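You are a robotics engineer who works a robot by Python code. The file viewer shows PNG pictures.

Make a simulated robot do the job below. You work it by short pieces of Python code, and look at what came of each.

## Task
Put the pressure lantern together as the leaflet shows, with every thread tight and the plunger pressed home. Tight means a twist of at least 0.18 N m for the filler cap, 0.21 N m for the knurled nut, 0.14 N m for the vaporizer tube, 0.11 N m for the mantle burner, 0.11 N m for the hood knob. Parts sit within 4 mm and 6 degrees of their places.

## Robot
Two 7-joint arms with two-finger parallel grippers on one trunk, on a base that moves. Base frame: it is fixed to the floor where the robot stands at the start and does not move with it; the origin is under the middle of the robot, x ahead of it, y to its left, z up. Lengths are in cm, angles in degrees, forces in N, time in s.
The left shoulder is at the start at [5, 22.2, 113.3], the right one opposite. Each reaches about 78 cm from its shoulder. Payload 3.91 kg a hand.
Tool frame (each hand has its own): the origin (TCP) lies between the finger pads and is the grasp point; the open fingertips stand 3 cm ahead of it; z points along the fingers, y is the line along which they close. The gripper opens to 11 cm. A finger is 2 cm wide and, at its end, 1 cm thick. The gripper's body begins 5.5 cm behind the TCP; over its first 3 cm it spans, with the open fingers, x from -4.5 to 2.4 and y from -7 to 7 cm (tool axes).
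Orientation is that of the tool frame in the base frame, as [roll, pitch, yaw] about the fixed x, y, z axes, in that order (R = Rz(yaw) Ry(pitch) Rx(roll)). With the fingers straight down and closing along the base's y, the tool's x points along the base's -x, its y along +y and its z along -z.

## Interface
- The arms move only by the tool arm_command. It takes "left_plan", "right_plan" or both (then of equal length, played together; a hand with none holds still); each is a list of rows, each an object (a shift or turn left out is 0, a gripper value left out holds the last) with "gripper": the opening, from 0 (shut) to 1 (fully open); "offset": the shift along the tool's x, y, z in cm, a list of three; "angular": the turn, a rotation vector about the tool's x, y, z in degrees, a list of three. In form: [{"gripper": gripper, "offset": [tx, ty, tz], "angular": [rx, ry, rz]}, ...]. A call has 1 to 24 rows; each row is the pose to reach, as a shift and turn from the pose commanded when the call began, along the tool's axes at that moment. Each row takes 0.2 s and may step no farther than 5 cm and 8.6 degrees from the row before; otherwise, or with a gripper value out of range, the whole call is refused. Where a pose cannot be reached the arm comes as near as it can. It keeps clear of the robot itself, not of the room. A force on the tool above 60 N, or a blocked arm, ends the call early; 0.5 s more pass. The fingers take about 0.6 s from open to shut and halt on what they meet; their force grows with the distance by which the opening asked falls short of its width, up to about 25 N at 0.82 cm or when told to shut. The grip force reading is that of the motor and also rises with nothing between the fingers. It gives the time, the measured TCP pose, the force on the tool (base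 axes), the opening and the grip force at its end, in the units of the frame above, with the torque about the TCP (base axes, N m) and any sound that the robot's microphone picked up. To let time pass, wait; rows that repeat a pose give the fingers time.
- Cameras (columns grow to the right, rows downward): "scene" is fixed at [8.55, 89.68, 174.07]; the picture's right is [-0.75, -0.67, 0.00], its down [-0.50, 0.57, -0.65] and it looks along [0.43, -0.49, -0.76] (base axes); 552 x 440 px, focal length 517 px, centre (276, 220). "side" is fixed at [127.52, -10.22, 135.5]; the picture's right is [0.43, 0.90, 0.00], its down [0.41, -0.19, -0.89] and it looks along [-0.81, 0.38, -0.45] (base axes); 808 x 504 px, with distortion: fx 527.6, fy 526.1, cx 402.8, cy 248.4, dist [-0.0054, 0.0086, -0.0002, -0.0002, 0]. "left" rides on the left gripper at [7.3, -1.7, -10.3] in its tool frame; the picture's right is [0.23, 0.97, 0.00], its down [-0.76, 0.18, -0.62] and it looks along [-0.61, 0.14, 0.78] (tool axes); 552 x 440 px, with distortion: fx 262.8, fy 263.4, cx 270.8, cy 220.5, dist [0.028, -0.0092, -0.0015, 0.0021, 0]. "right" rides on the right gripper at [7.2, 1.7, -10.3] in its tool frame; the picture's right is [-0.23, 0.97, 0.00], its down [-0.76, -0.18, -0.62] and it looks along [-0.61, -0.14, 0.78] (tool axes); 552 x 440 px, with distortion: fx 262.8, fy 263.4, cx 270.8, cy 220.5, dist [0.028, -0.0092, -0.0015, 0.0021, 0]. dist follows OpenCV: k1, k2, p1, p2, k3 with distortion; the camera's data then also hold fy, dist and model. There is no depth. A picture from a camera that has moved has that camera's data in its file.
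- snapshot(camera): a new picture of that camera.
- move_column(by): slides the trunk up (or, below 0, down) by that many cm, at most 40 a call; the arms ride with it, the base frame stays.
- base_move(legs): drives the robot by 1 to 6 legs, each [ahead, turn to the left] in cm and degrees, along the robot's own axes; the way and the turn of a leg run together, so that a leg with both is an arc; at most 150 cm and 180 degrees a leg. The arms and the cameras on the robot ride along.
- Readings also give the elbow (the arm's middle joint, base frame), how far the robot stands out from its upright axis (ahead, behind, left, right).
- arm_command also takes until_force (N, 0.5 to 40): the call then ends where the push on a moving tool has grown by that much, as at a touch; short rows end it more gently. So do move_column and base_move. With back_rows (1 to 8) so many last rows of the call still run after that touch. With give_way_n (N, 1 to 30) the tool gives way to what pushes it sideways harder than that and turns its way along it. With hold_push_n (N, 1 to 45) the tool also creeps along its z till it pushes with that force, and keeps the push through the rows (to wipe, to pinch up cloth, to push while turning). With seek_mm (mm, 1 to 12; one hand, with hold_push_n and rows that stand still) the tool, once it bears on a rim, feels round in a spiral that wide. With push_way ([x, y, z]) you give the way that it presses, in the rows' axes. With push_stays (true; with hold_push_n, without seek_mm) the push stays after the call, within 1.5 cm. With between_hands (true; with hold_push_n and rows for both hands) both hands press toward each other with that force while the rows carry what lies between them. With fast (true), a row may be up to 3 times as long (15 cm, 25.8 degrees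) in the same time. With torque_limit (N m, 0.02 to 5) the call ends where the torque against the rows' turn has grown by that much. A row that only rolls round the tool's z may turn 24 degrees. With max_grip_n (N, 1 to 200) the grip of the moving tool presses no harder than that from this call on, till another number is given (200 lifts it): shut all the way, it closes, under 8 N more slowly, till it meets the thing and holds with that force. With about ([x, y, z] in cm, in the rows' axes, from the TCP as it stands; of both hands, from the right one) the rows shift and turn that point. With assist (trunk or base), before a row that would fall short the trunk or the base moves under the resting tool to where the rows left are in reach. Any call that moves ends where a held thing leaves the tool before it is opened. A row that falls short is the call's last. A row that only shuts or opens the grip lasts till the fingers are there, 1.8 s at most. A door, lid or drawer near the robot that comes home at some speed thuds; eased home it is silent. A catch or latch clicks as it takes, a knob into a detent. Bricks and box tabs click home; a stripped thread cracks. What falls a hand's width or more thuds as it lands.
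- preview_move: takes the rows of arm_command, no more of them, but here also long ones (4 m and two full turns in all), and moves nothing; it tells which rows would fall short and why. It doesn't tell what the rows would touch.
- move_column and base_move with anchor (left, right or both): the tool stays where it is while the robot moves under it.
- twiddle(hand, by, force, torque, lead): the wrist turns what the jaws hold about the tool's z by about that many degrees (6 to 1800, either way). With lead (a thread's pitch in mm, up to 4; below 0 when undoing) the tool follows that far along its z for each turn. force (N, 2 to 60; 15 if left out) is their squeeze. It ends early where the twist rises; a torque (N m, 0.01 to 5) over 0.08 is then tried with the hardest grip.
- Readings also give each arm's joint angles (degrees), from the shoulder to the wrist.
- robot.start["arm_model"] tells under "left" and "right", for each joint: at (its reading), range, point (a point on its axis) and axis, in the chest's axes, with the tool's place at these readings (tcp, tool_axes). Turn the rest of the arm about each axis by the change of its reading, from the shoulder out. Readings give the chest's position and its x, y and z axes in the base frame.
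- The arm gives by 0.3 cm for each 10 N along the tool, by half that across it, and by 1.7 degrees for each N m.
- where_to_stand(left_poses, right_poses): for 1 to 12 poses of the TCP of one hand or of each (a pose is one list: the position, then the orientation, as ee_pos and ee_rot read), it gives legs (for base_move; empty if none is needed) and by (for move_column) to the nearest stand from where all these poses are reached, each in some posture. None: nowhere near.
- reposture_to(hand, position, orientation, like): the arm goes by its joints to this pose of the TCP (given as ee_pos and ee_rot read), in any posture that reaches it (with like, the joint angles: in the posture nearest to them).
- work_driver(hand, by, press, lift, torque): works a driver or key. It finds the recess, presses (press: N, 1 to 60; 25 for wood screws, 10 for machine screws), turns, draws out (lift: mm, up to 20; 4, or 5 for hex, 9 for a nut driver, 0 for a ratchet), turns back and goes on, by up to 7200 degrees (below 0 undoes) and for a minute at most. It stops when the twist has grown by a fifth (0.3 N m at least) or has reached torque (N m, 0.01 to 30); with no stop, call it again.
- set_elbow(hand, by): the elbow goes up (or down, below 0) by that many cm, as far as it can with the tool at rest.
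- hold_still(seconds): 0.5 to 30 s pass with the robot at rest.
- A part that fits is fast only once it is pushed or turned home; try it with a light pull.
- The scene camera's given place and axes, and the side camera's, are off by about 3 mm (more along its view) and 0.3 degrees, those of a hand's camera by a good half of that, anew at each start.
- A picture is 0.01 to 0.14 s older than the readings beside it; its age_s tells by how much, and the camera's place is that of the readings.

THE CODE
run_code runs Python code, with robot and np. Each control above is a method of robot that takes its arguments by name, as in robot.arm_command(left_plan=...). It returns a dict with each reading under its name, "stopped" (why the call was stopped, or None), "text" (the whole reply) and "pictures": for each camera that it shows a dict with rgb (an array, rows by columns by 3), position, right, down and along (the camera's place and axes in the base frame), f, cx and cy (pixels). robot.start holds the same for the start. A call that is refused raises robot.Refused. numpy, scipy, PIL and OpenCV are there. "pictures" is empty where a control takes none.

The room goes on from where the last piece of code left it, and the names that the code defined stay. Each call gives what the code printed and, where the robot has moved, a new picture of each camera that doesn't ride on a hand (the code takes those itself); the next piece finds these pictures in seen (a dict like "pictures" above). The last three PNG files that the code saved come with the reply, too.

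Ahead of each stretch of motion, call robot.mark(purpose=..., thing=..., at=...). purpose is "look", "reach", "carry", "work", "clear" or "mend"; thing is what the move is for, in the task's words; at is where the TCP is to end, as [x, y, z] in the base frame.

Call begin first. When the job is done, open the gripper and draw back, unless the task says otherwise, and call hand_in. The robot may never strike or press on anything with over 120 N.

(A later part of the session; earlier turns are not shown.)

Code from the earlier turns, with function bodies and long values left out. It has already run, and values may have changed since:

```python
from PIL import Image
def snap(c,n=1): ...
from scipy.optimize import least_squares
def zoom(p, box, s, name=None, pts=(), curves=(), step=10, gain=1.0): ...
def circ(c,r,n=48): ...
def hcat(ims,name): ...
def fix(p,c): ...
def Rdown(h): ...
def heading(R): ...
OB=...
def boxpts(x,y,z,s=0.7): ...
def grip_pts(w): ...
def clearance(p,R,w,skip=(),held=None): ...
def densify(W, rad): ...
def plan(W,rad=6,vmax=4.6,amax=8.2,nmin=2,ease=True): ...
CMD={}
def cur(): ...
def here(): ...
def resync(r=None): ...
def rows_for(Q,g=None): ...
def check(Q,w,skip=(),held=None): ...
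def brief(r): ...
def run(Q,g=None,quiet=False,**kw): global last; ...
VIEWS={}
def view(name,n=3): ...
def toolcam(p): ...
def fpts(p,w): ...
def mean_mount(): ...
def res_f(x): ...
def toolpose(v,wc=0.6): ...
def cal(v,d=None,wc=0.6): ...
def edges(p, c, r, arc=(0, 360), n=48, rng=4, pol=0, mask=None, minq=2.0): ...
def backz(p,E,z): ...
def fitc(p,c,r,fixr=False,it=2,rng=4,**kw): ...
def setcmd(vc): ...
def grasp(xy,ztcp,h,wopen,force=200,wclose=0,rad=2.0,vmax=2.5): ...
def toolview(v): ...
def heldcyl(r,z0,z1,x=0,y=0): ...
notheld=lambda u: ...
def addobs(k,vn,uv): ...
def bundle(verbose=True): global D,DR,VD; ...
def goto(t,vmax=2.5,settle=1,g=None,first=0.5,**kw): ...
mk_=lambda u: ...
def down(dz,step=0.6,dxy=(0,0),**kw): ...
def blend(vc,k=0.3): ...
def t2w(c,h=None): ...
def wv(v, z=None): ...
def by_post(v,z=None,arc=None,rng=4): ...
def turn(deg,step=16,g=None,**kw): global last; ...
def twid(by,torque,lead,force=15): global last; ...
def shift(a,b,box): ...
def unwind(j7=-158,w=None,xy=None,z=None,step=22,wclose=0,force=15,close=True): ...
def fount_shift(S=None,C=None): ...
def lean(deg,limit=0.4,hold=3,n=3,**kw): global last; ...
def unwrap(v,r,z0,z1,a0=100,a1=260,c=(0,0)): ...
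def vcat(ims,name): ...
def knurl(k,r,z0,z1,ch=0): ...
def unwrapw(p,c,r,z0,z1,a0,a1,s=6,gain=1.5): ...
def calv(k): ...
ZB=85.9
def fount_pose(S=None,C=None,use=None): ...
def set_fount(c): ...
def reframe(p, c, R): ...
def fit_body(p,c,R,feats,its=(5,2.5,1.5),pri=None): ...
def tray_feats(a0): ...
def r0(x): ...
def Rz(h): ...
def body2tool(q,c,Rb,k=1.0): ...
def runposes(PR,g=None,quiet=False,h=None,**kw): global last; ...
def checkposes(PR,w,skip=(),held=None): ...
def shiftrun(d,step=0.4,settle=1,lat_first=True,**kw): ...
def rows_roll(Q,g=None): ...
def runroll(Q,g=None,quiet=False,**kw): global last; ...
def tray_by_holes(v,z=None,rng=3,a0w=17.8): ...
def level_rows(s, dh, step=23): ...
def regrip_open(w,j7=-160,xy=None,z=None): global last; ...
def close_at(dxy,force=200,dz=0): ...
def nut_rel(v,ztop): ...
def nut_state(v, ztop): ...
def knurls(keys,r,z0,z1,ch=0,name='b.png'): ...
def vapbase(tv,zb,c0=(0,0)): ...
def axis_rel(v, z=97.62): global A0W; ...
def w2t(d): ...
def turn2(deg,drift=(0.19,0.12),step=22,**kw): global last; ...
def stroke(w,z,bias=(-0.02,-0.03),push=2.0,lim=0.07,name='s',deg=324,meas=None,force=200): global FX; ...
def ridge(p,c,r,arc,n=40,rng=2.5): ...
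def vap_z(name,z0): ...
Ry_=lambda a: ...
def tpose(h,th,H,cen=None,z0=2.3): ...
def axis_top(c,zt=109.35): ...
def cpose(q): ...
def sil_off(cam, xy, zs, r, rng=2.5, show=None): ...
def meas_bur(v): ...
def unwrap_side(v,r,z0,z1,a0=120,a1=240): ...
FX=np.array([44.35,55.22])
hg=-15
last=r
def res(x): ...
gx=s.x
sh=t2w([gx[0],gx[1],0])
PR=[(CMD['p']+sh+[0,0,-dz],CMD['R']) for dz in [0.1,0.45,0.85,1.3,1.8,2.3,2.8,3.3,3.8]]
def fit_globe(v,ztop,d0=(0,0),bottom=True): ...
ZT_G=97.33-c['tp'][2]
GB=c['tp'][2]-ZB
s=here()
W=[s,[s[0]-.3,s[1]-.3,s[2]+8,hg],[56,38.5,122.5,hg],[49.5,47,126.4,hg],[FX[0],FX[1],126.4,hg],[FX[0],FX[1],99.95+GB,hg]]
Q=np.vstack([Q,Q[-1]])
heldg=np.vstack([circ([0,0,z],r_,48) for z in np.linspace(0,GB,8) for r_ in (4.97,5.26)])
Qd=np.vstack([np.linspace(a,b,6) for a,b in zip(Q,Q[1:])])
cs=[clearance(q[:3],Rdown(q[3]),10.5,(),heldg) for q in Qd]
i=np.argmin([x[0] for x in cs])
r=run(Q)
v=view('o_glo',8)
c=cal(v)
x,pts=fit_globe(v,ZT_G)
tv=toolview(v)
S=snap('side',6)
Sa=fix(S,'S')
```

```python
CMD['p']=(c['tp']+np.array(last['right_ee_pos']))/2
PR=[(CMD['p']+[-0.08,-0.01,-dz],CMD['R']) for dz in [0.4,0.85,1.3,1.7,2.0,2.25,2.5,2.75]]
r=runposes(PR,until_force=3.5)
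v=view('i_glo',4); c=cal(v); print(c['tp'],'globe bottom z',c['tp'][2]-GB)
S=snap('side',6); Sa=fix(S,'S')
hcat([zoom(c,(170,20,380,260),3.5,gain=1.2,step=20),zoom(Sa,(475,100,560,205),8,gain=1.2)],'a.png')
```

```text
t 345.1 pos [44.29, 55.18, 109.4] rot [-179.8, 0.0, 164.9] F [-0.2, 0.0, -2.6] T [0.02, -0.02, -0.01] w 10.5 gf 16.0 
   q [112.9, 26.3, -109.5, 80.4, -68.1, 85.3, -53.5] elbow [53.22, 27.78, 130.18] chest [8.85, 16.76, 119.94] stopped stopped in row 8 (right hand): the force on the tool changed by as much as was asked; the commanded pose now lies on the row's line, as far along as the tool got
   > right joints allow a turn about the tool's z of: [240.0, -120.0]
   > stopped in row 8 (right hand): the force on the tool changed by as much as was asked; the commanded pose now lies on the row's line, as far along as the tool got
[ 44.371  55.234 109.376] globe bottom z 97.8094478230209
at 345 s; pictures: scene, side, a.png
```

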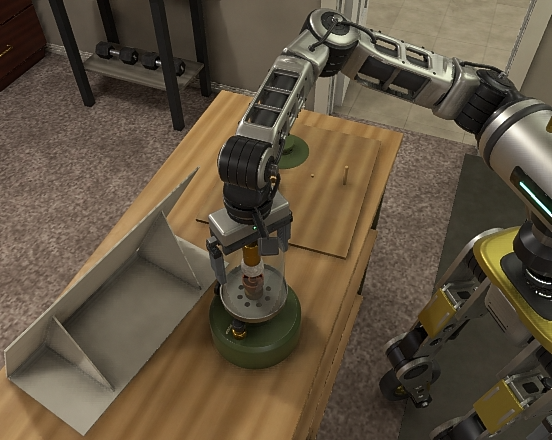

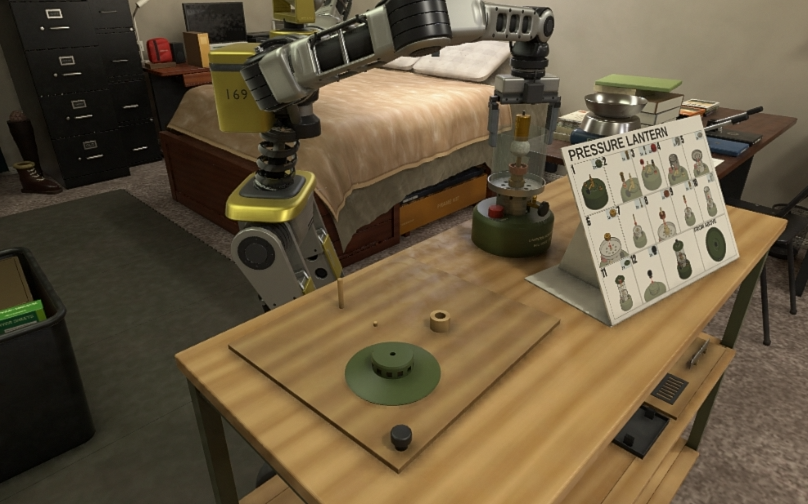

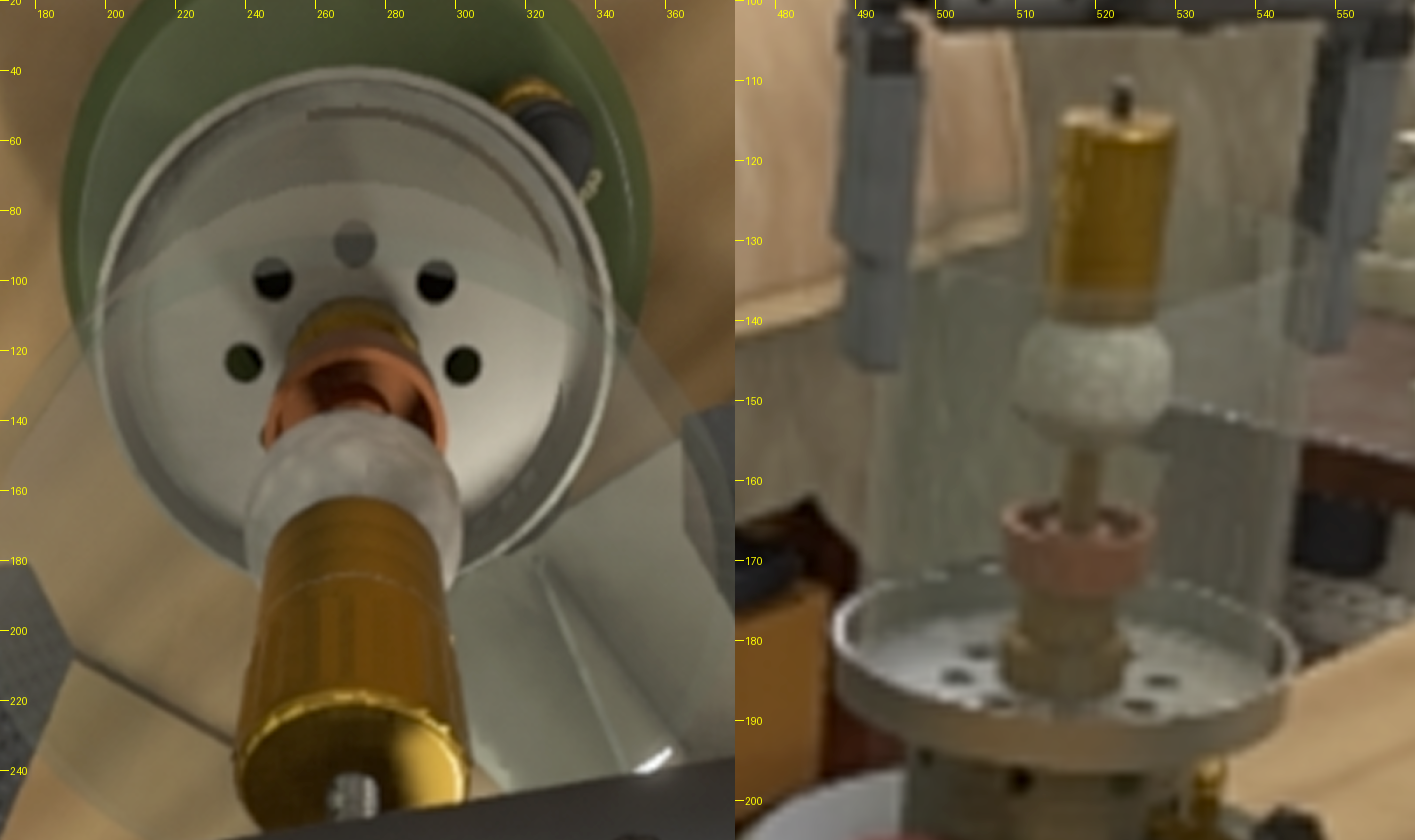

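```python
p0=CMD['p'].copy(); R0=CMD['R']
r=runposes([(p0+[0,0,-.14],R0),(p0+[0,0,-.14],R0)],g=[0,11],quiet=True)
robot.mark(purpose='clear',thing='glass globe',at=[FX[0],FX[1],116.8])
r=runposes([(p0+[0,0,dz],R0) for dz in (0.8,2.3,4.3,6.3,7.3)],g=11,max_grip_n=200)
v=view('r_glo',6); c=cal(v); print(c['tp'],c['tR'][:,2])
OB['globein']=(FX[0],FX[1],5.26,109.1)
ct,rt,E=fitc(c,[*FX,112.05],1.29,rng=3); cs_,rs,E=fitc(c,[*FX,107.33],1.4,rng=3,arc=(hg+135,hg+225),fixr=True)
try: d,cen=axis_rel(v)
except Exception as e: print(e)
S=snap('side',6); Sa=fix(S,'S')
hcat([zoom(c,(170,10,380,250),3.5,gain=1.2,step=20,curves=[circ(ct,rt,30),circ([*ct[:2],113.05],.28,12),circ([*cen,109.08],5.254,60)]),zoom(Sa,(475,100,560,205),8,gain=1.2,curves=[circ([*FX,109.08],5.254,40)])],'a.png')
```

```text
t 347.0 pos [44.22, 55.1, 116.73] rot [-179.8, -0.1, 164.9] F [-0.1, 0.1, 0.5] T [-0.03, -0.01, 0.0] w 11.02 gf 0.1 
   q [118.5, 24.7, -105.5, 74.7, -64.3, 94.4, -55.7] elbow [51.83, 27.21, 132.87] chest [8.84, 16.75, 119.95] stopped None
   > right joints allow a turn about the tool's z of: [240.0, -120.0]
[ 44.233  55.125 116.825] [-0.001 -0.002 -1.   ]
centre [ 44.416  55.318 112.05 ] r 1.366 n 48 med 0.020
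centre [ 44.433  55.337 107.33 ] r 1.400 n 48 med 0.006
holes 5 tray centre [44.377 55.321] dir 15.8 r 2.617 rel tool [0.144 0.197]
at 347 s; pictures: scene, side, a.png
```

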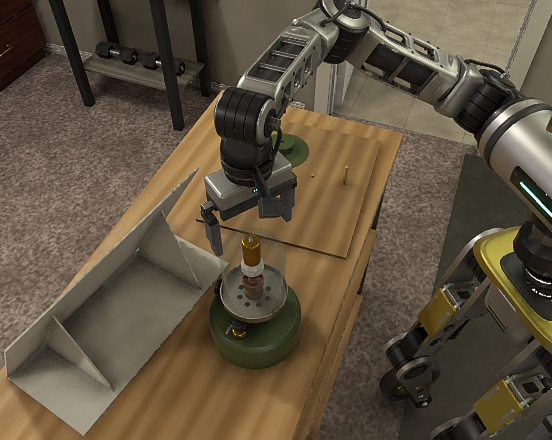

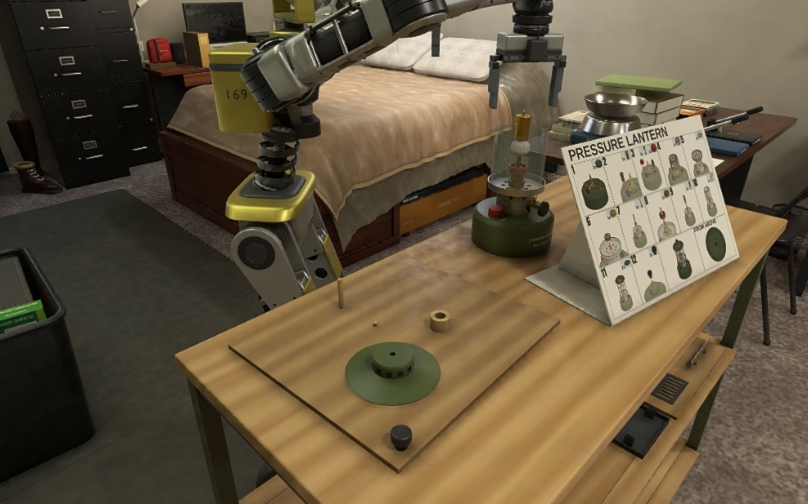

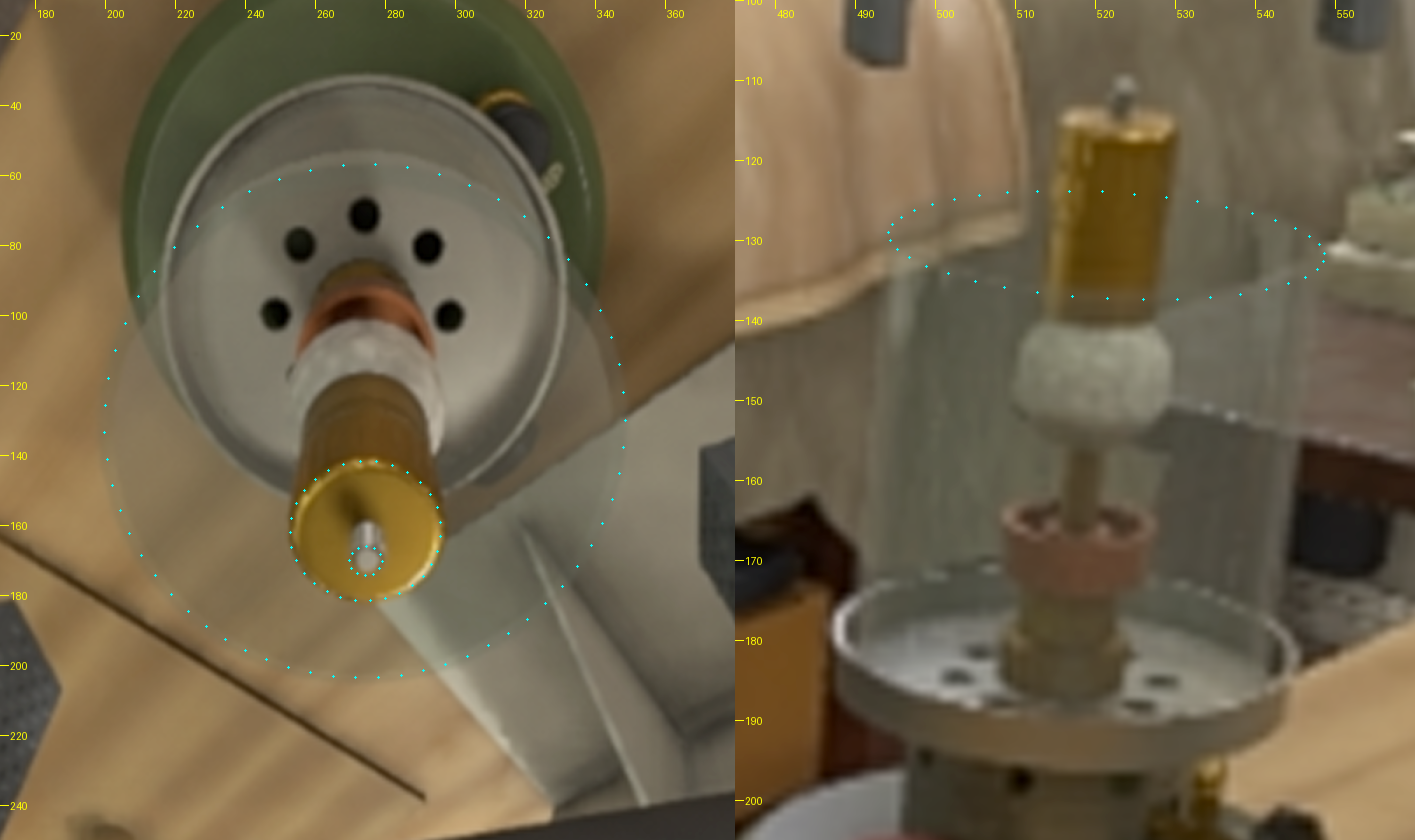

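```python
S_ref=S; C_ref=snap('scene',6); STUD=ct[:2].copy(); print(STUD-c['tp'][:2])
CMD['p']=(c['tp']+np.array(last['right_ee_pos']))/2
HO=np.array([73.75,13.89]); s=here()
W=[s,[47.5,49,117.6,hg],[54,37,114,hg],[HO[0],HO[1],99,hg],[HO[0],HO[1],92.9,hg]]
Q=plan(W,rad=4,vmax=4.5); Q=np.vstack([Q,Q[-1]]); g=np.clip(11-0.4*(np.arange(len(Q))-2),7.8,11)
Qd=np.vstack([np.linspace(a,b,4) for a,b in zip(np.vstack([s,Q]),Q)])
cs=[clearance(q[:3],Rdown(q[3]),11) for q in Qd[:40]]; print(sorted(set((k,min(x[0] for x in cs if x[1]==k)) for _,k in cs)))
cl,pv=check(Q,7.8)
if cl>0.6 and 'every' in pv and min(x[0] for x in cs)>0.9:
    robot.mark(purpose='reach',thing='hood',at=[HO[0],HO[1],90.6])
    r=run(Q,g=g)
    v=view('h_hood',4); c=cal(v); print(c['tp'],c['tR'][:,2])
    ch,rh,E=fitc(c,[*HO,89.05],0.34,rng=6); ch2,rh2,E=fitc(c,[*ch[:2],89.05],2.85,rng=4); ch3,rh3,E=fitc(c,[*ch[:2],ZB+.1],6.8,rng=4,arc=(hg+110,hg+250))
    zoom(c,(130,30,420,280),4,'a.png',gain=1.5,step=20,curves=[circ(ch,rh,12),circ(ch2,rh2,40),circ(ch3,rh3,60),circ([*ch[:2],87.2],2.9,40)])
```

```text
[0.184 0.193]
[('burnerin', 2.6), ('globein', 4.66), ('leaflet', 8.27), ('peg2', 13.52)]
rows 16 min clearance (1.4, 'hoodtop') at [ 73.75  13.89  92.9  -15.  ] | every row is in reach
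t 350.4 pos [73.76, 14.04, 92.83] rot [179.8, -0.1, 165.2] F [-0.7, -0.7, -1.0] T [0.01, -0.02, -0.02] w 7.78 gf 0.0 
   q [116.6, 103.9, -124.4, 91.3, -96.2, 81.6, -113.7] elbow [54.6, -7.35, 116.28] chest [9.0, 16.81, 119.68] stopped None
   > right joints allow a turn about the tool's z of: [280.0, -50.0]
[73.833 14.06  92.807] [ 0.     0.004 -1.   ]
centre [73.734 13.92  89.05 ] r 0.392 n 48 med 0.005
centre [73.746 13.932 89.05 ] r 2.801 n 47 med 0.009
centre [73.765 13.905 86.   ] r 6.803 n 48 med 0.006
at 350 s; pictures: scene, side, a.png
```

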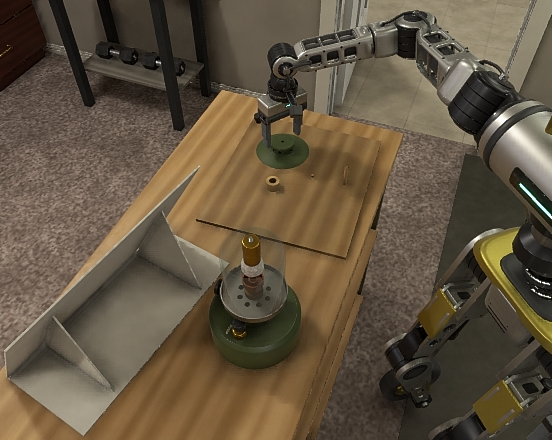

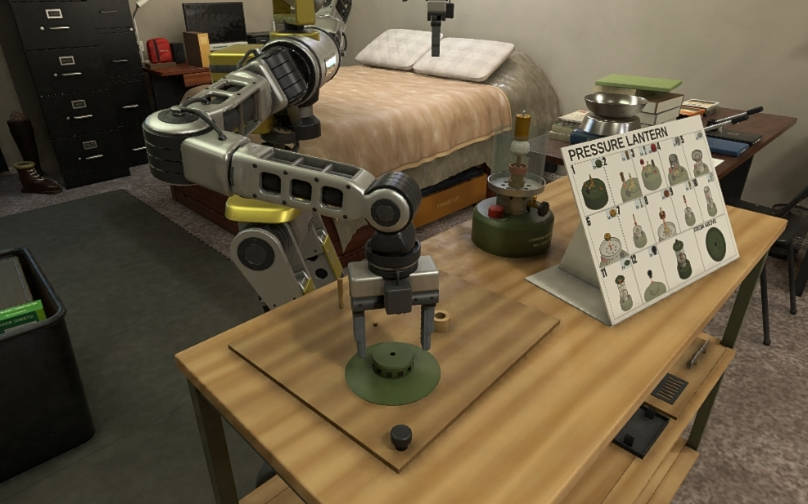

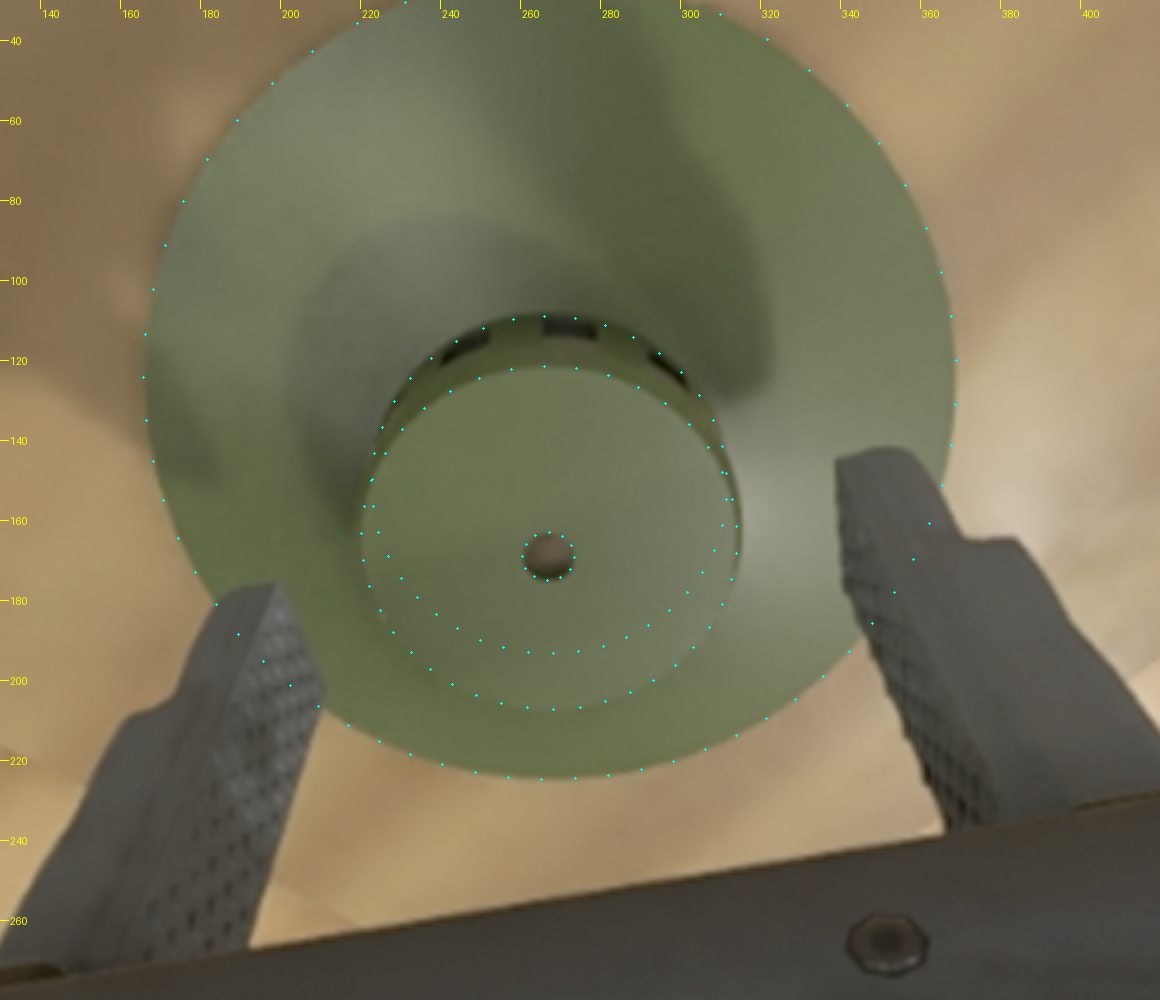

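```python
CMD['p']=c['tp'].copy(); HO=np.array([73.742,13.925])
s=here(); t=np.array([*HO,90.6,hg])
r=run([s+(t-s)*[1,1,.4,1],s+(t-s)*[1,1,.85,1],t,t,t],g=[7.8,7.8,7.4,6.8,0],max_grip_n=20)
v=view('g_hood',4); c=cal(v); print(c['tp'],c['tR'][:,2]); tv=toolview(v); ZH=89.05-c['tp'][2]
ch,rh,E=fitc(tv,[0,0,ZH],0.39,rng=4); ch2,rh2,E=fitc(tv,[*ch[:2],ZH],2.8,rng=3,arc=(120,240)); ch3,rh3,E=fitc(tv,[*ch[:2],ZH-3.05],6.8,rng=4,arc=(95,265))
OB.pop('hood',None); OB.pop('hoodtop',None)
heldh=np.vstack([circ([0,0,3.15-ZH],6.8,48),circ([0,0,2.5-ZH],5,32),circ([0,0,1.85-ZH],2.9,24)])
zo=113.05+0.6-ZH+0.2; print('zo',zo)
CMD['p']=(c['tp']+np.array(last['right_ee_pos']))/2; s=here()
W=[s,[s[0]-.3,s[1]+.3,s[2]+6,hg],[56,33,116,hg],[49.5,45,119.4,hg],[STUD[0],STUD[1],119.4,hg],[STUD[0],STUD[1],zo,hg]]
Q=plan(W,rad=2.5,vmax=4.2); Q=np.vstack([Q,Q[-1]]); print(Q.round(1))
Qd=np.vstack([np.linspace(a,b,6) for a,b in zip(Q,Q[1:])])
cs=[clearance(q[:3],Rdown(q[3]),5.8,(),heldh) for q in Qd]; print(sorted(set((k,min(x[0] for x in cs if x[1]==k)) for _,k in cs)))
cl,pv=check(Q,5.8,held=heldh)
```

```text
t 352.0 pos [73.71, 13.85, 90.63] rot [179.7, -0.1, 165.1] F [0.1, 0.6, 0.5] T [-0.03, 0.03, 0.02] w 5.84 gf 16.2 
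   q [111.0, 102.3, -125.1, 90.2, -94.3, 75.3, -113.5] elbow [54.83, -6.87, 117.15] chest [8.99, 16.8, 119.73] stopped None
   > right joints allow a turn about the tool's z of: [280.0, -60.0]
[73.764 13.868 90.665] [ 0.001  0.007 -1.   ]
centre [ 0.052  0.001 -1.615] r 0.374 n 48 med 0.006
centre [ 0.222 -0.044 -1.615] r 2.966 n 46 med 0.019
centre [ 0.072 -0.036 -4.665] r 6.838 n 48 med 0.006
zo 115.46470655922967
[[ 73.6  14.   92.7 -15. ]
 [ 73.3  14.4  96.  -15. ]
 [ 71.4  16.4  98.9 -15. ]
 [ 69.2  18.7 101.4 -15. ]
 [ 67.   21.1 103.8 -15. ]
 [ 64.8  23.5 106.2 -15. ]
 [ 62.6  25.9 108.7 -15. ]
 [ 60.4  28.2 111.1 -15. ]
 [ 58.2  30.6 113.5 -15. ]
 [ 56.1  33.2 115.8 -15. ]
 [ 54.1  36.5 117.  -15. ]
 [ 52.3  39.9 118.  -15. ]
 [ 50.4  43.4 118.9 -15. ]
 [ 48.5  46.9 119.4 -15. ]
 [ 46.8  50.6 119.4 -15. ]
 [ 45.   54.2 119.2 -15. ]
 [ 44.4  55.3 116.9 -15. ]
 [ 44.4  55.3 115.5 -15. ]
 [ 44.4  55.3 115.5 -15. ]]
[('burnerin', 1.38), ('globein', 5.22), ('holder', 4.7), ('leaflet', 7.95), ('peg', 4.62), ('peg2', 10.19), ('studin', 1.58)]
rows 19 min clearance (1.38, 'burnerin') at [ 44.416  55.318 115.465 -15.   ] | every row is in reach
at 352 s; pictures: scene, side
```

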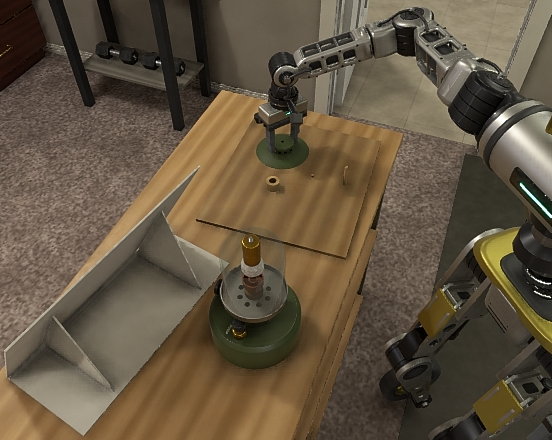

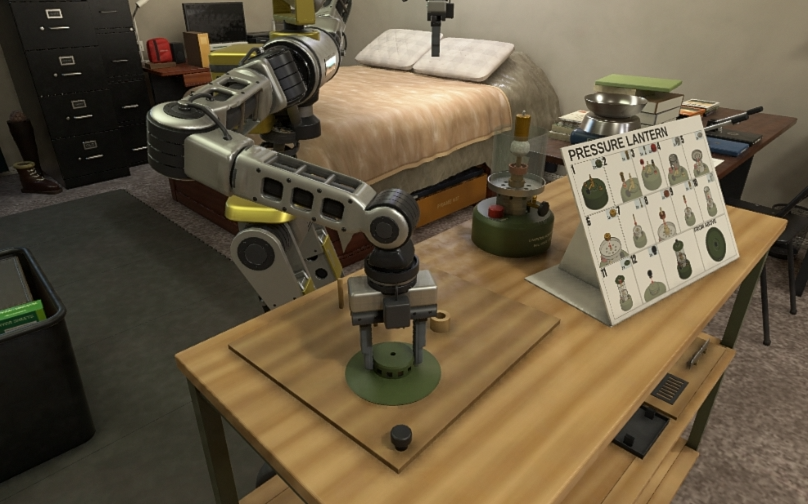

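```python
HT=np.array([0.052,0.0]); tgt=STUD-t2w([HT[0],HT[1],0])[:2]
W=[s,[s[0]-.3,s[1]+.3,s[2]+6,hg],[56,33,116,hg],[49.5,45,119.4,hg],[tgt[0],tgt[1],119.4,hg],[tgt[0],tgt[1],115.9,hg]]
Q=plan(W,rad=2.5,vmax=4.2); Q=np.vstack([Q,Q[-1]])
robot.mark(purpose='carry',thing='hood',at=[tgt[0],tgt[1],113.9])
r=run(Q)
v=view('o_hood',6); c=cal(v); print(c['tp'],c['tR'][:,2]); tv=toolview(v)
ch,rh,E=fitc(tv,[0,0,ZH],0.38,rng=4); ch3,rh3,E=fitc(tv,[*ch[:2],ZH-3.05],6.8,rng=4,arc=(95,265))
S=snap('side',6); Sa=fix(S,'S'); C=snap('scene',6); Ca=fix(C,'C')
hcat([zoom(Sa,(480,80,570,150),8,gain=1.3),zoom(Ca,(210,200,295,280),7,gain=1.3)],'a.png')
Image.fromarray(np.hstack([VIEWS['r_glo']['rgb'],v['rgb']])).resize((1656,660),Image.BICUBIC).save('b.png')
```

```text
t 356.0 pos [44.24, 55.21, 115.98] rot [179.7, -0.1, 165.1] F [0.0, 0.4, -0.7] T [-0.02, -0.01, -0.01] w 5.82 gf 19.9 
   q [114.0, 25.7, -99.4, 75.2, -69.6, 96.4, -54.4] elbow [52.72, 28.0, 130.94] chest [8.92, 16.78, 119.87] stopped None
   > right joints allow a turn about the tool's z of: [240.0, -120.0]
[ 44.364  55.255 115.944] [ 0.001  0.006 -1.   ]
centre [-0.004  0.005 -1.615] r 0.340 n 48 med 0.012
centre [ 0.072 -0.036 -4.665] r 6.839 n 48 med 0.007
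at 356 s; pictures: scene, side, a.png, b.png
```

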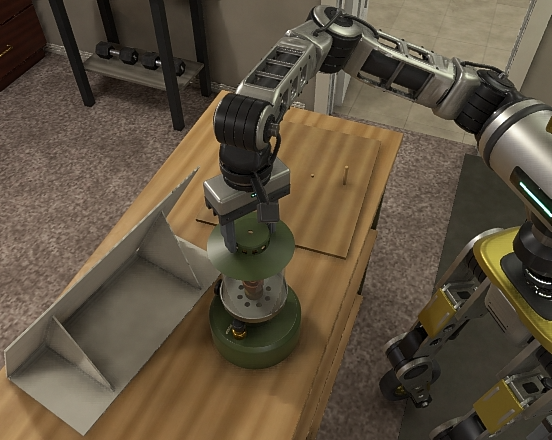

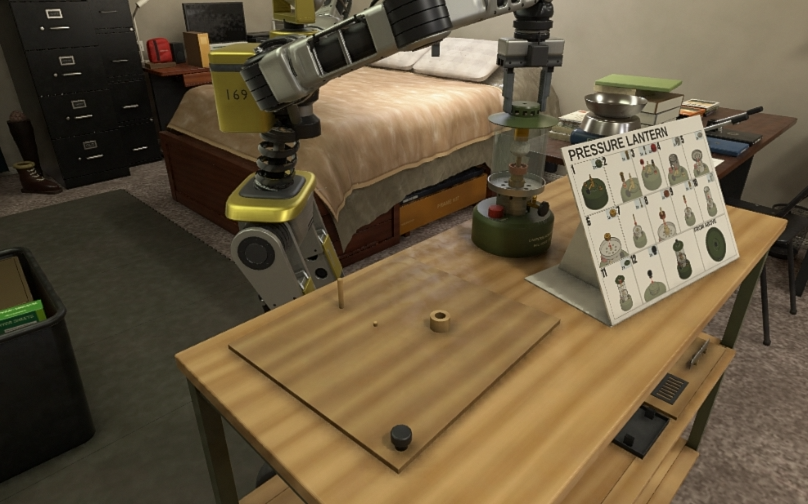

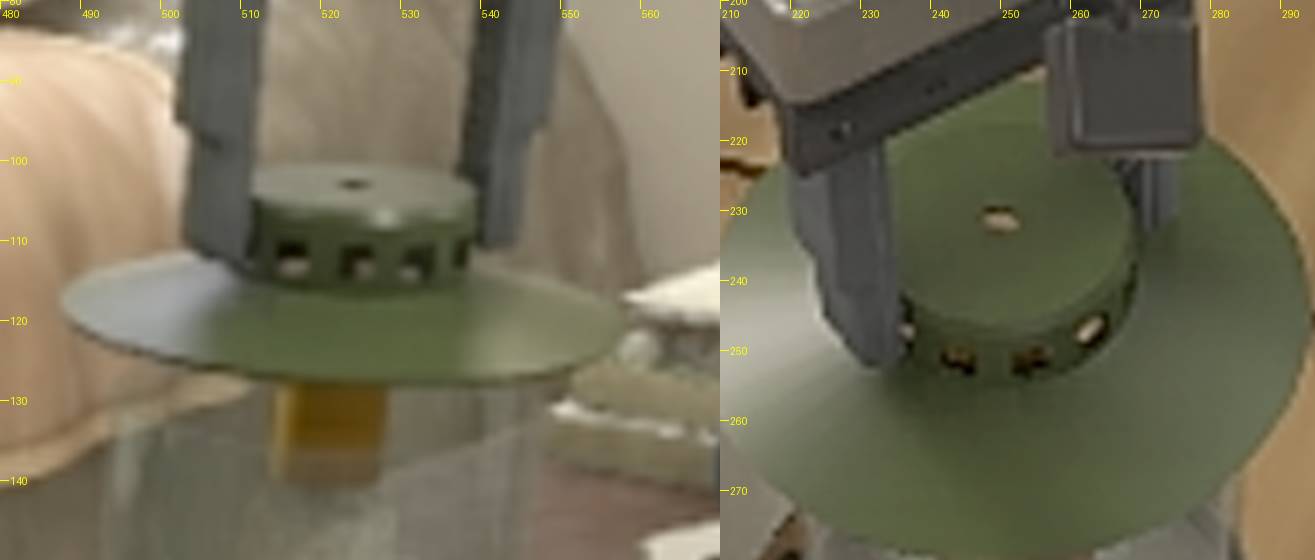

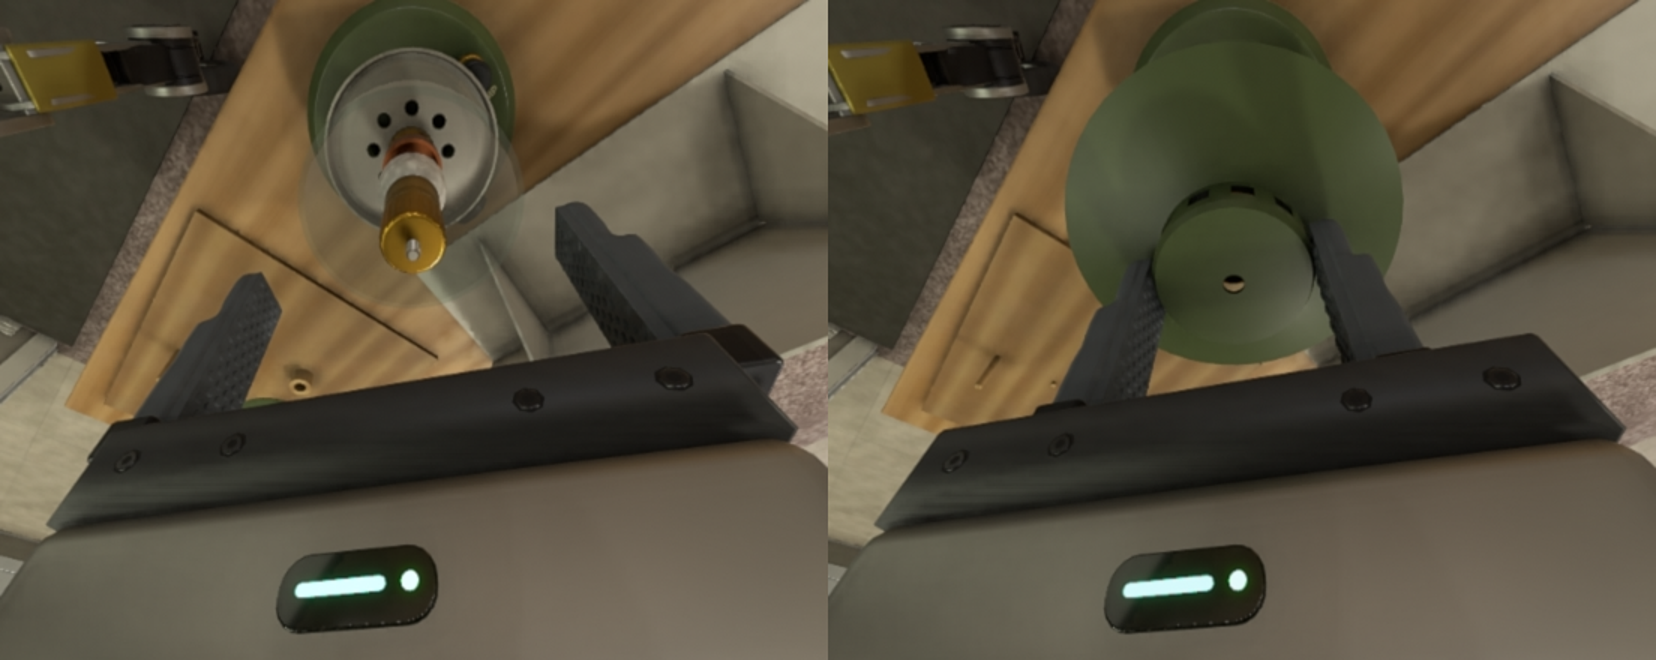

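```python
zh=c['tp'][2]+ZH
Cr=fix(C_ref,'C'); Sr=fix(S_ref,'S')
print('scene'); a1,_,Ea=fitc(Cr,[*STUD,112.05],1.36,rng=2.5,arc=(-120,60)); a2,_,Eb=fitc(Ca,[*STUD,zh-3.05],6.82,rng=3,arc=(20,250)); a3,_,Ec=fitc(Ca,[*STUD,zh],2.8,rng=2.5,arc=(80,200),fixr=True); a4,_,Ed=fitc(Ca,[*STUD,zh],.38,rng=1.5)
print('side'); b2,_,Ee=fitc(Sa,[*STUD,zh-3.05],6.82,rng=2.5,arc=(-150,70))
n,o=sil_off(Sa,STUD,np.arange(107.6,109.6,.2),1.4,rng=2); print(n,np.median(o[:,1]),np.median(o[:,2]),'brim along n',(b2[:2]-STUD)@n)
n,o=sil_off(Sr,STUD,np.arange(110,111.7,.2),1.4,rng=2); print(n,np.median(o[:,1]),np.median(o[:,2]))
n,o=sil_off(Cr,STUD,np.arange(108,111.7,.2),1.4,rng=2); print(n,np.median(o[:,1]),np.median(o[:,2]),'brim',(a2[:2]-STUD)@n,'top',(a3[:2]-STUD)@n,'hole',(a4[:2]-STUD)@n)
print('hand: hole at',c['tp'][:2]+t2w([HT[0],HT[1],0])[:2]+c['tR'][:2,2]*1.6,'stud',STUD)
hcat([zoom(Cr,(235,225,270,260),14,gain=1.3,pts=list(Ea),curves=[circ([*a1[:2],113.05],.28,10)]),zoom(Ca,(205,205,300,285),6.1,gain=1.3,pts=list(Eb)+list(Ec))],'a.png')
```

```text
scene
centre [ 44.557  54.811 112.05 ] r 1.255 n 48 med 0.090
centre [ 44.365  55.246 111.28 ] r 6.793 n 48 med 0.024
centre [ 44.027  55.203 114.33 ] r 2.800 n 48 med 0.104
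centre [ 44.344  55.215 114.33 ] r 0.248 n 48 med 0.026
side
centre [ 44.042  55.813 111.28 ] r 7.027 n 48 med 0.173
[0.619 0.785] -0.09395486922835394 1.3498440021131755 brim along n 0.15737979710891117
[0.619 0.785] -0.09595641221535567 1.4149741616540854
[-0.691 -0.723] 0.09458189136265507 1.3645189353521274 brim 0.08732270261497496 top 0.35150156134893806 hole 0.12432257987201771
hand: hole at [44.415 55.252] stud [44.416 55.318]
at 356 s; pictures: a.png
```

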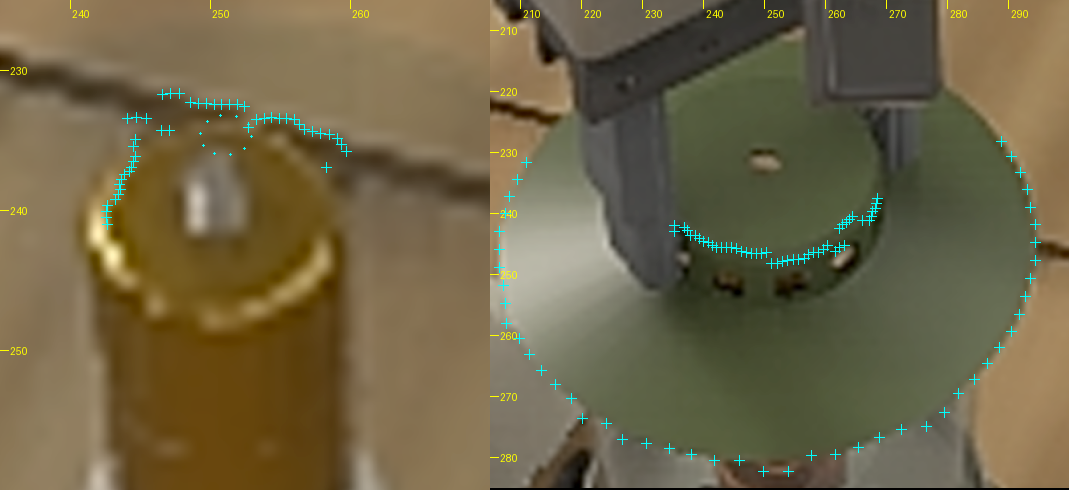

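```python
CMD['p']=(c['tp']+np.array(last['right_ee_pos']))/2
PR=[(CMD['p']+[0,0,-dz],CMD['R']) for dz in [0.4,0.75,1.0,1.25,1.5,1.75,2.0,2.2,2.4,2.6]]
r=runposes(PR,until_force=3.0)
v=view('i_hood',6); c=cal(v); print(c['tp'],'hood top z',c['tp'][2]+ZH); tv=toolview(v)
ch3,rh3,E=fitc(tv,[0,0,ZH-3.05],6.8,rng=4,arc=(95,265))
S=snap('side',6); Sa=fix(S,'S')
hcat([zoom(c,(235,155,305,225),8,gain=1.5),zoom(Sa,(480,90,570,160),8,gain=1.3)],'a.png')
```

```text
t 358.1 pos [44.44, 55.15, 114.02] rot [179.7, -0.1, 165.1] F [0.0, -0.2, 0.5] T [0.02, 0.04, 0.02] w 5.82 gf 20.4 
   q [113.3, 26.3, -101.7, 77.1, -69.6, 93.5, -54.0] elbow [53.12, 27.46, 130.33] chest [8.94, 16.77, 119.83] stopped stopped in row 8 (right hand): the force on the tool changed by as much as was asked; the commanded pose now lies on the row's line, as far along as the tool got
   > right joints allow a turn about the tool's z of: [240.0, -120.0]
   > stopped in row 8 (right hand): the force on the tool changed by as much as was asked; the commanded pose now lies on the row's line, as far along as the tool got
[ 44.42   55.246 114.039] hood top z 112.4247079725546
centre [ 0.079 -0.034 -4.665] r 6.844 n 48 med 0.007
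at 358 s; pictures: scene, side, a.png
```

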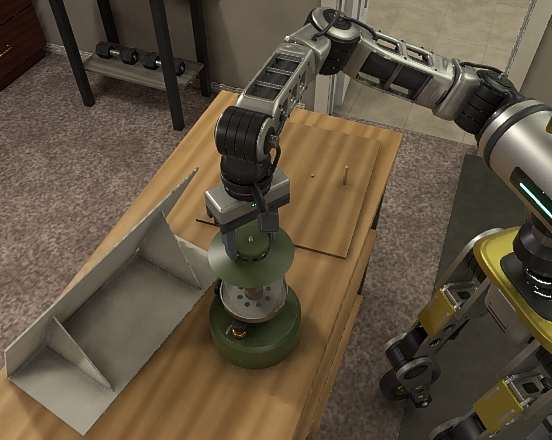

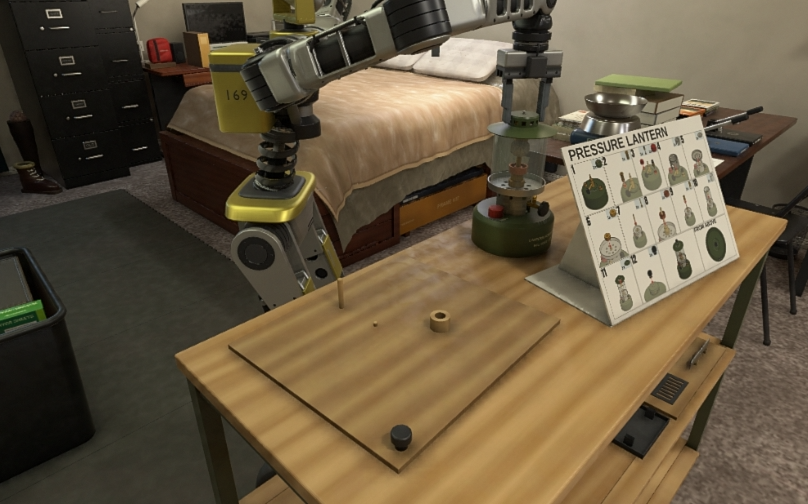

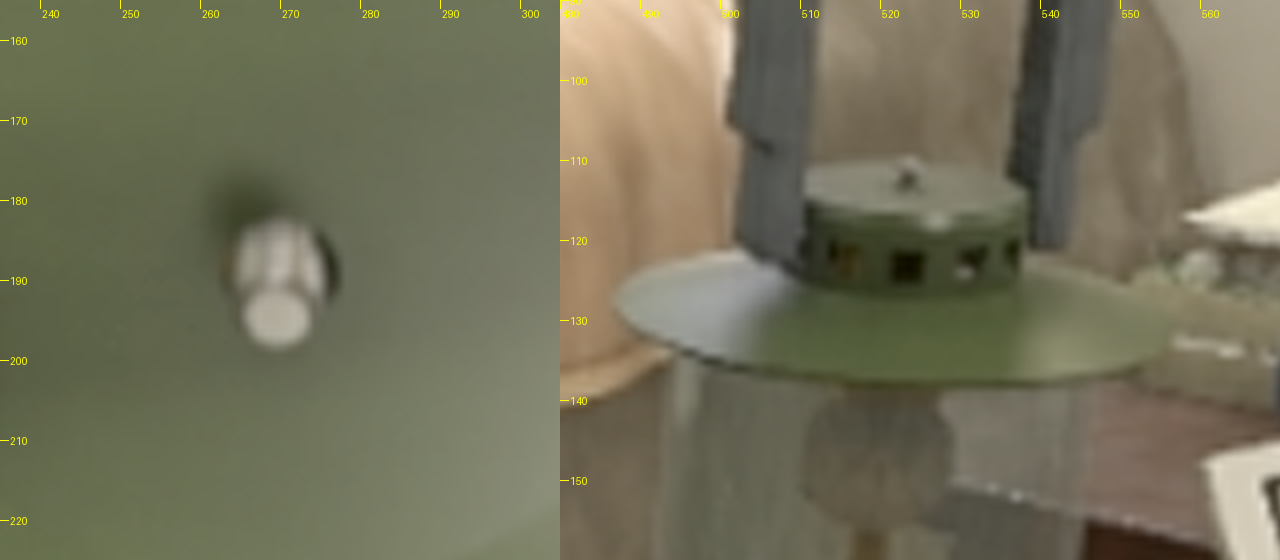

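```python
CMD['p']=(c['tp']+np.array(last['right_ee_pos']))/2
OB['hoodin']=(FX[0],FX[1],2.9,112.45); OB['brimin']=(FX[0],FX[1],6.8,110.0)
KN=np.array([86.34,9.27]); hk=30; s=here()
W=[s,[s[0],s[1],118.2,hg],[55,37,115,0],[KN[0],KN[1],97,hk],[KN[0],KN[1],91.0,hk]]
Q=plan(W,rad=3,vmax=4.6); Q=np.vstack([s,Q,Q[-1]]); g=np.clip(7.4-0.35*(np.arange(len(Q))-3),4.4,7.4); print(np.c_[Q,g].round(1))
print([clearance(q[:3],Rdown(q[3]),w) for q,w in zip(Q,g)])
pv=robot.preview_move(right_plan=rows_for(np.vstack([Q,[*KN,89.4,hk]])))['text']; print(pv)
```

```text
[[ 44.4  55.2 114.  -14.9   7.4]
 [ 44.5  55.1 116.3 -14.9   7.4]
 [ 46.1  52.3 117.7 -12.7   7.4]
 [ 48.4  48.4 117.   -9.4   7.4]
 [ 50.6  44.5 116.3  -6.2   7. ]
 [ 52.9  40.6 115.6  -3.    6.7]
 [ 55.4  36.9 114.7   0.2   6.4]
 [ 58.4  34.  113.    3.3   6. ]
 [ 61.6  31.2 111.2   6.3   5.6]
 [ 64.7  28.4 109.4   9.3   5.3]
 [ 67.9  25.6 107.6  12.3   5. ]
 [ 71.   22.8 105.8  15.3   4.6]
 [ 74.1  20.1 104.   18.3   4.4]
 [ 77.3  17.3 102.2  21.3   4.4]
 [ 80.4  14.5 100.4  24.3   4.4]
 [ 83.6  11.7  98.6  27.4   4.4]
 [ 86.1   9.5  95.8  29.8   4.4]
 [ 86.3   9.3  92.6  30.    4.4]
 [ 86.3   9.3  91.   30.    4.4]
 [ 86.3   9.3  91.   30.    4.4]]
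[(0.81, 'hoodin'), (1.11, 'hoodin'), (2.25, 'hoodin'), (2.08, 'hoodin'), (3.68, 'brimin'), (6.57, 'brimin'), (10.24, 'leaflet'), (10.96, 'leaflet'), (12.43, 'leaflet'), (14.62, 'leaflet'), (16.53, 'holder'), (14.73, 'holder'), (13.59, 'holder'), (13.57, 'knob'), (10.05, 'knob'), (7.69, 'knob'), (4.93, 'knob'), (1.95, 'knob'), (0.95, 'knob'), (0.95, 'knob')]
right hand would fall short: row 16, 17, 18, 19, 20, 21 (row 16: joint 7 at its end (1 is at the shoulder); short by 0.8 cm and 1.0 degrees; another posture of the arm reaches the last pose; with assist the robot looks for a place from which the rows are in reach)
at 358 s; pictures: scene, side
```

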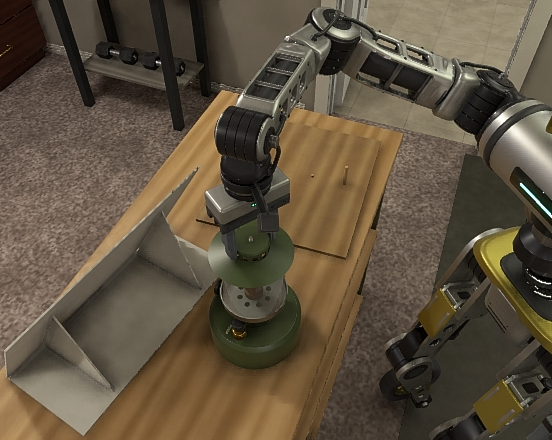

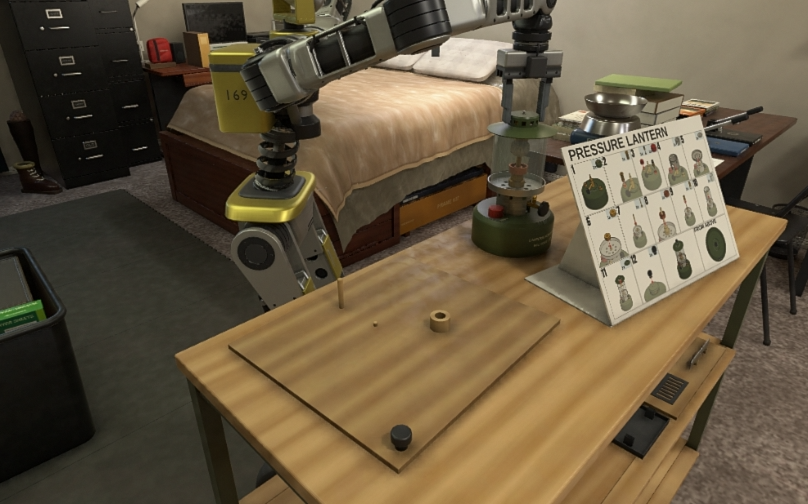

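```python
hk=-5
W=[s,[s[0],s[1],118.2,hg],[55,37,115,-12],[KN[0],KN[1],97,hk],[KN[0],KN[1],91.2,hk]]
Q=plan(W,rad=3,vmax=4.6); Q=np.vstack([s,Q,Q[-1]]); g=np.clip(7.4-0.35*(np.arange(len(Q))-3),4.4,7.4)
pv=robot.preview_move(right_plan=rows_for(np.vstack([Q,[*KN,89.3,hk]])))['text']; print(pv)
if 'every' in pv:
    robot.mark(purpose='clear',thing='hood',at=[s[0],s[1],118])
    r=robot.arm_command(right_plan=[{'gripper':7.4/11}],max_grip_n=200); last=r
    v=view('r_hood',4); c=cal(v); print(c['tp'])
    robot.mark(purpose='reach',thing='hood knob',at=[KN[0],KN[1],89.5])
    r=run(Q[1:],g=g[1:])
    v=view('h_knob',6); c=cal(v); print(c['tp'],c['tR'][:,2])
    ck,rk,E=fitc(c,[*KN,87.95],1.2,rng=6,arc=(hk-100,hk+100))
    S=snap('side',6); Sa=fix(S,'S')
    hcat([zoom(c,(220,120,320,220),7,gain=1.8,curves=[circ(ck,rk,30),circ([*ck[:2],86.75],1.2,30)]),zoom(Sa,(380,405,425,455),14,gain=1.8)],'a.png')
```

```text
every row is in reach
[ 44.421  55.252 114.04 ]
t 362.9 pos [86.26, 9.17, 91.45] rot [-179.9, 0.1, 174.8] F [-0.2, 0.1, 0.1] T [0.01, 0.01, 0.0] w 4.44 gf 0.0 
   q [85.4, 81.3, -113.3, 41.2, -68.8, 71.4, -156.5] elbow [59.44, 2.25, 119.16] chest [8.99, 16.75, 120.15] stopped None
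   > right joints allow a turn about the tool's z of: [330.0, -10.0]
[86.278  9.301 91.417] [ 0.002 -0.    -1.   ]
centre [86.45   9.269 87.95 ] r 1.269 n 48 med 0.011
at 363 s; pictures: scene, side, a.png
```

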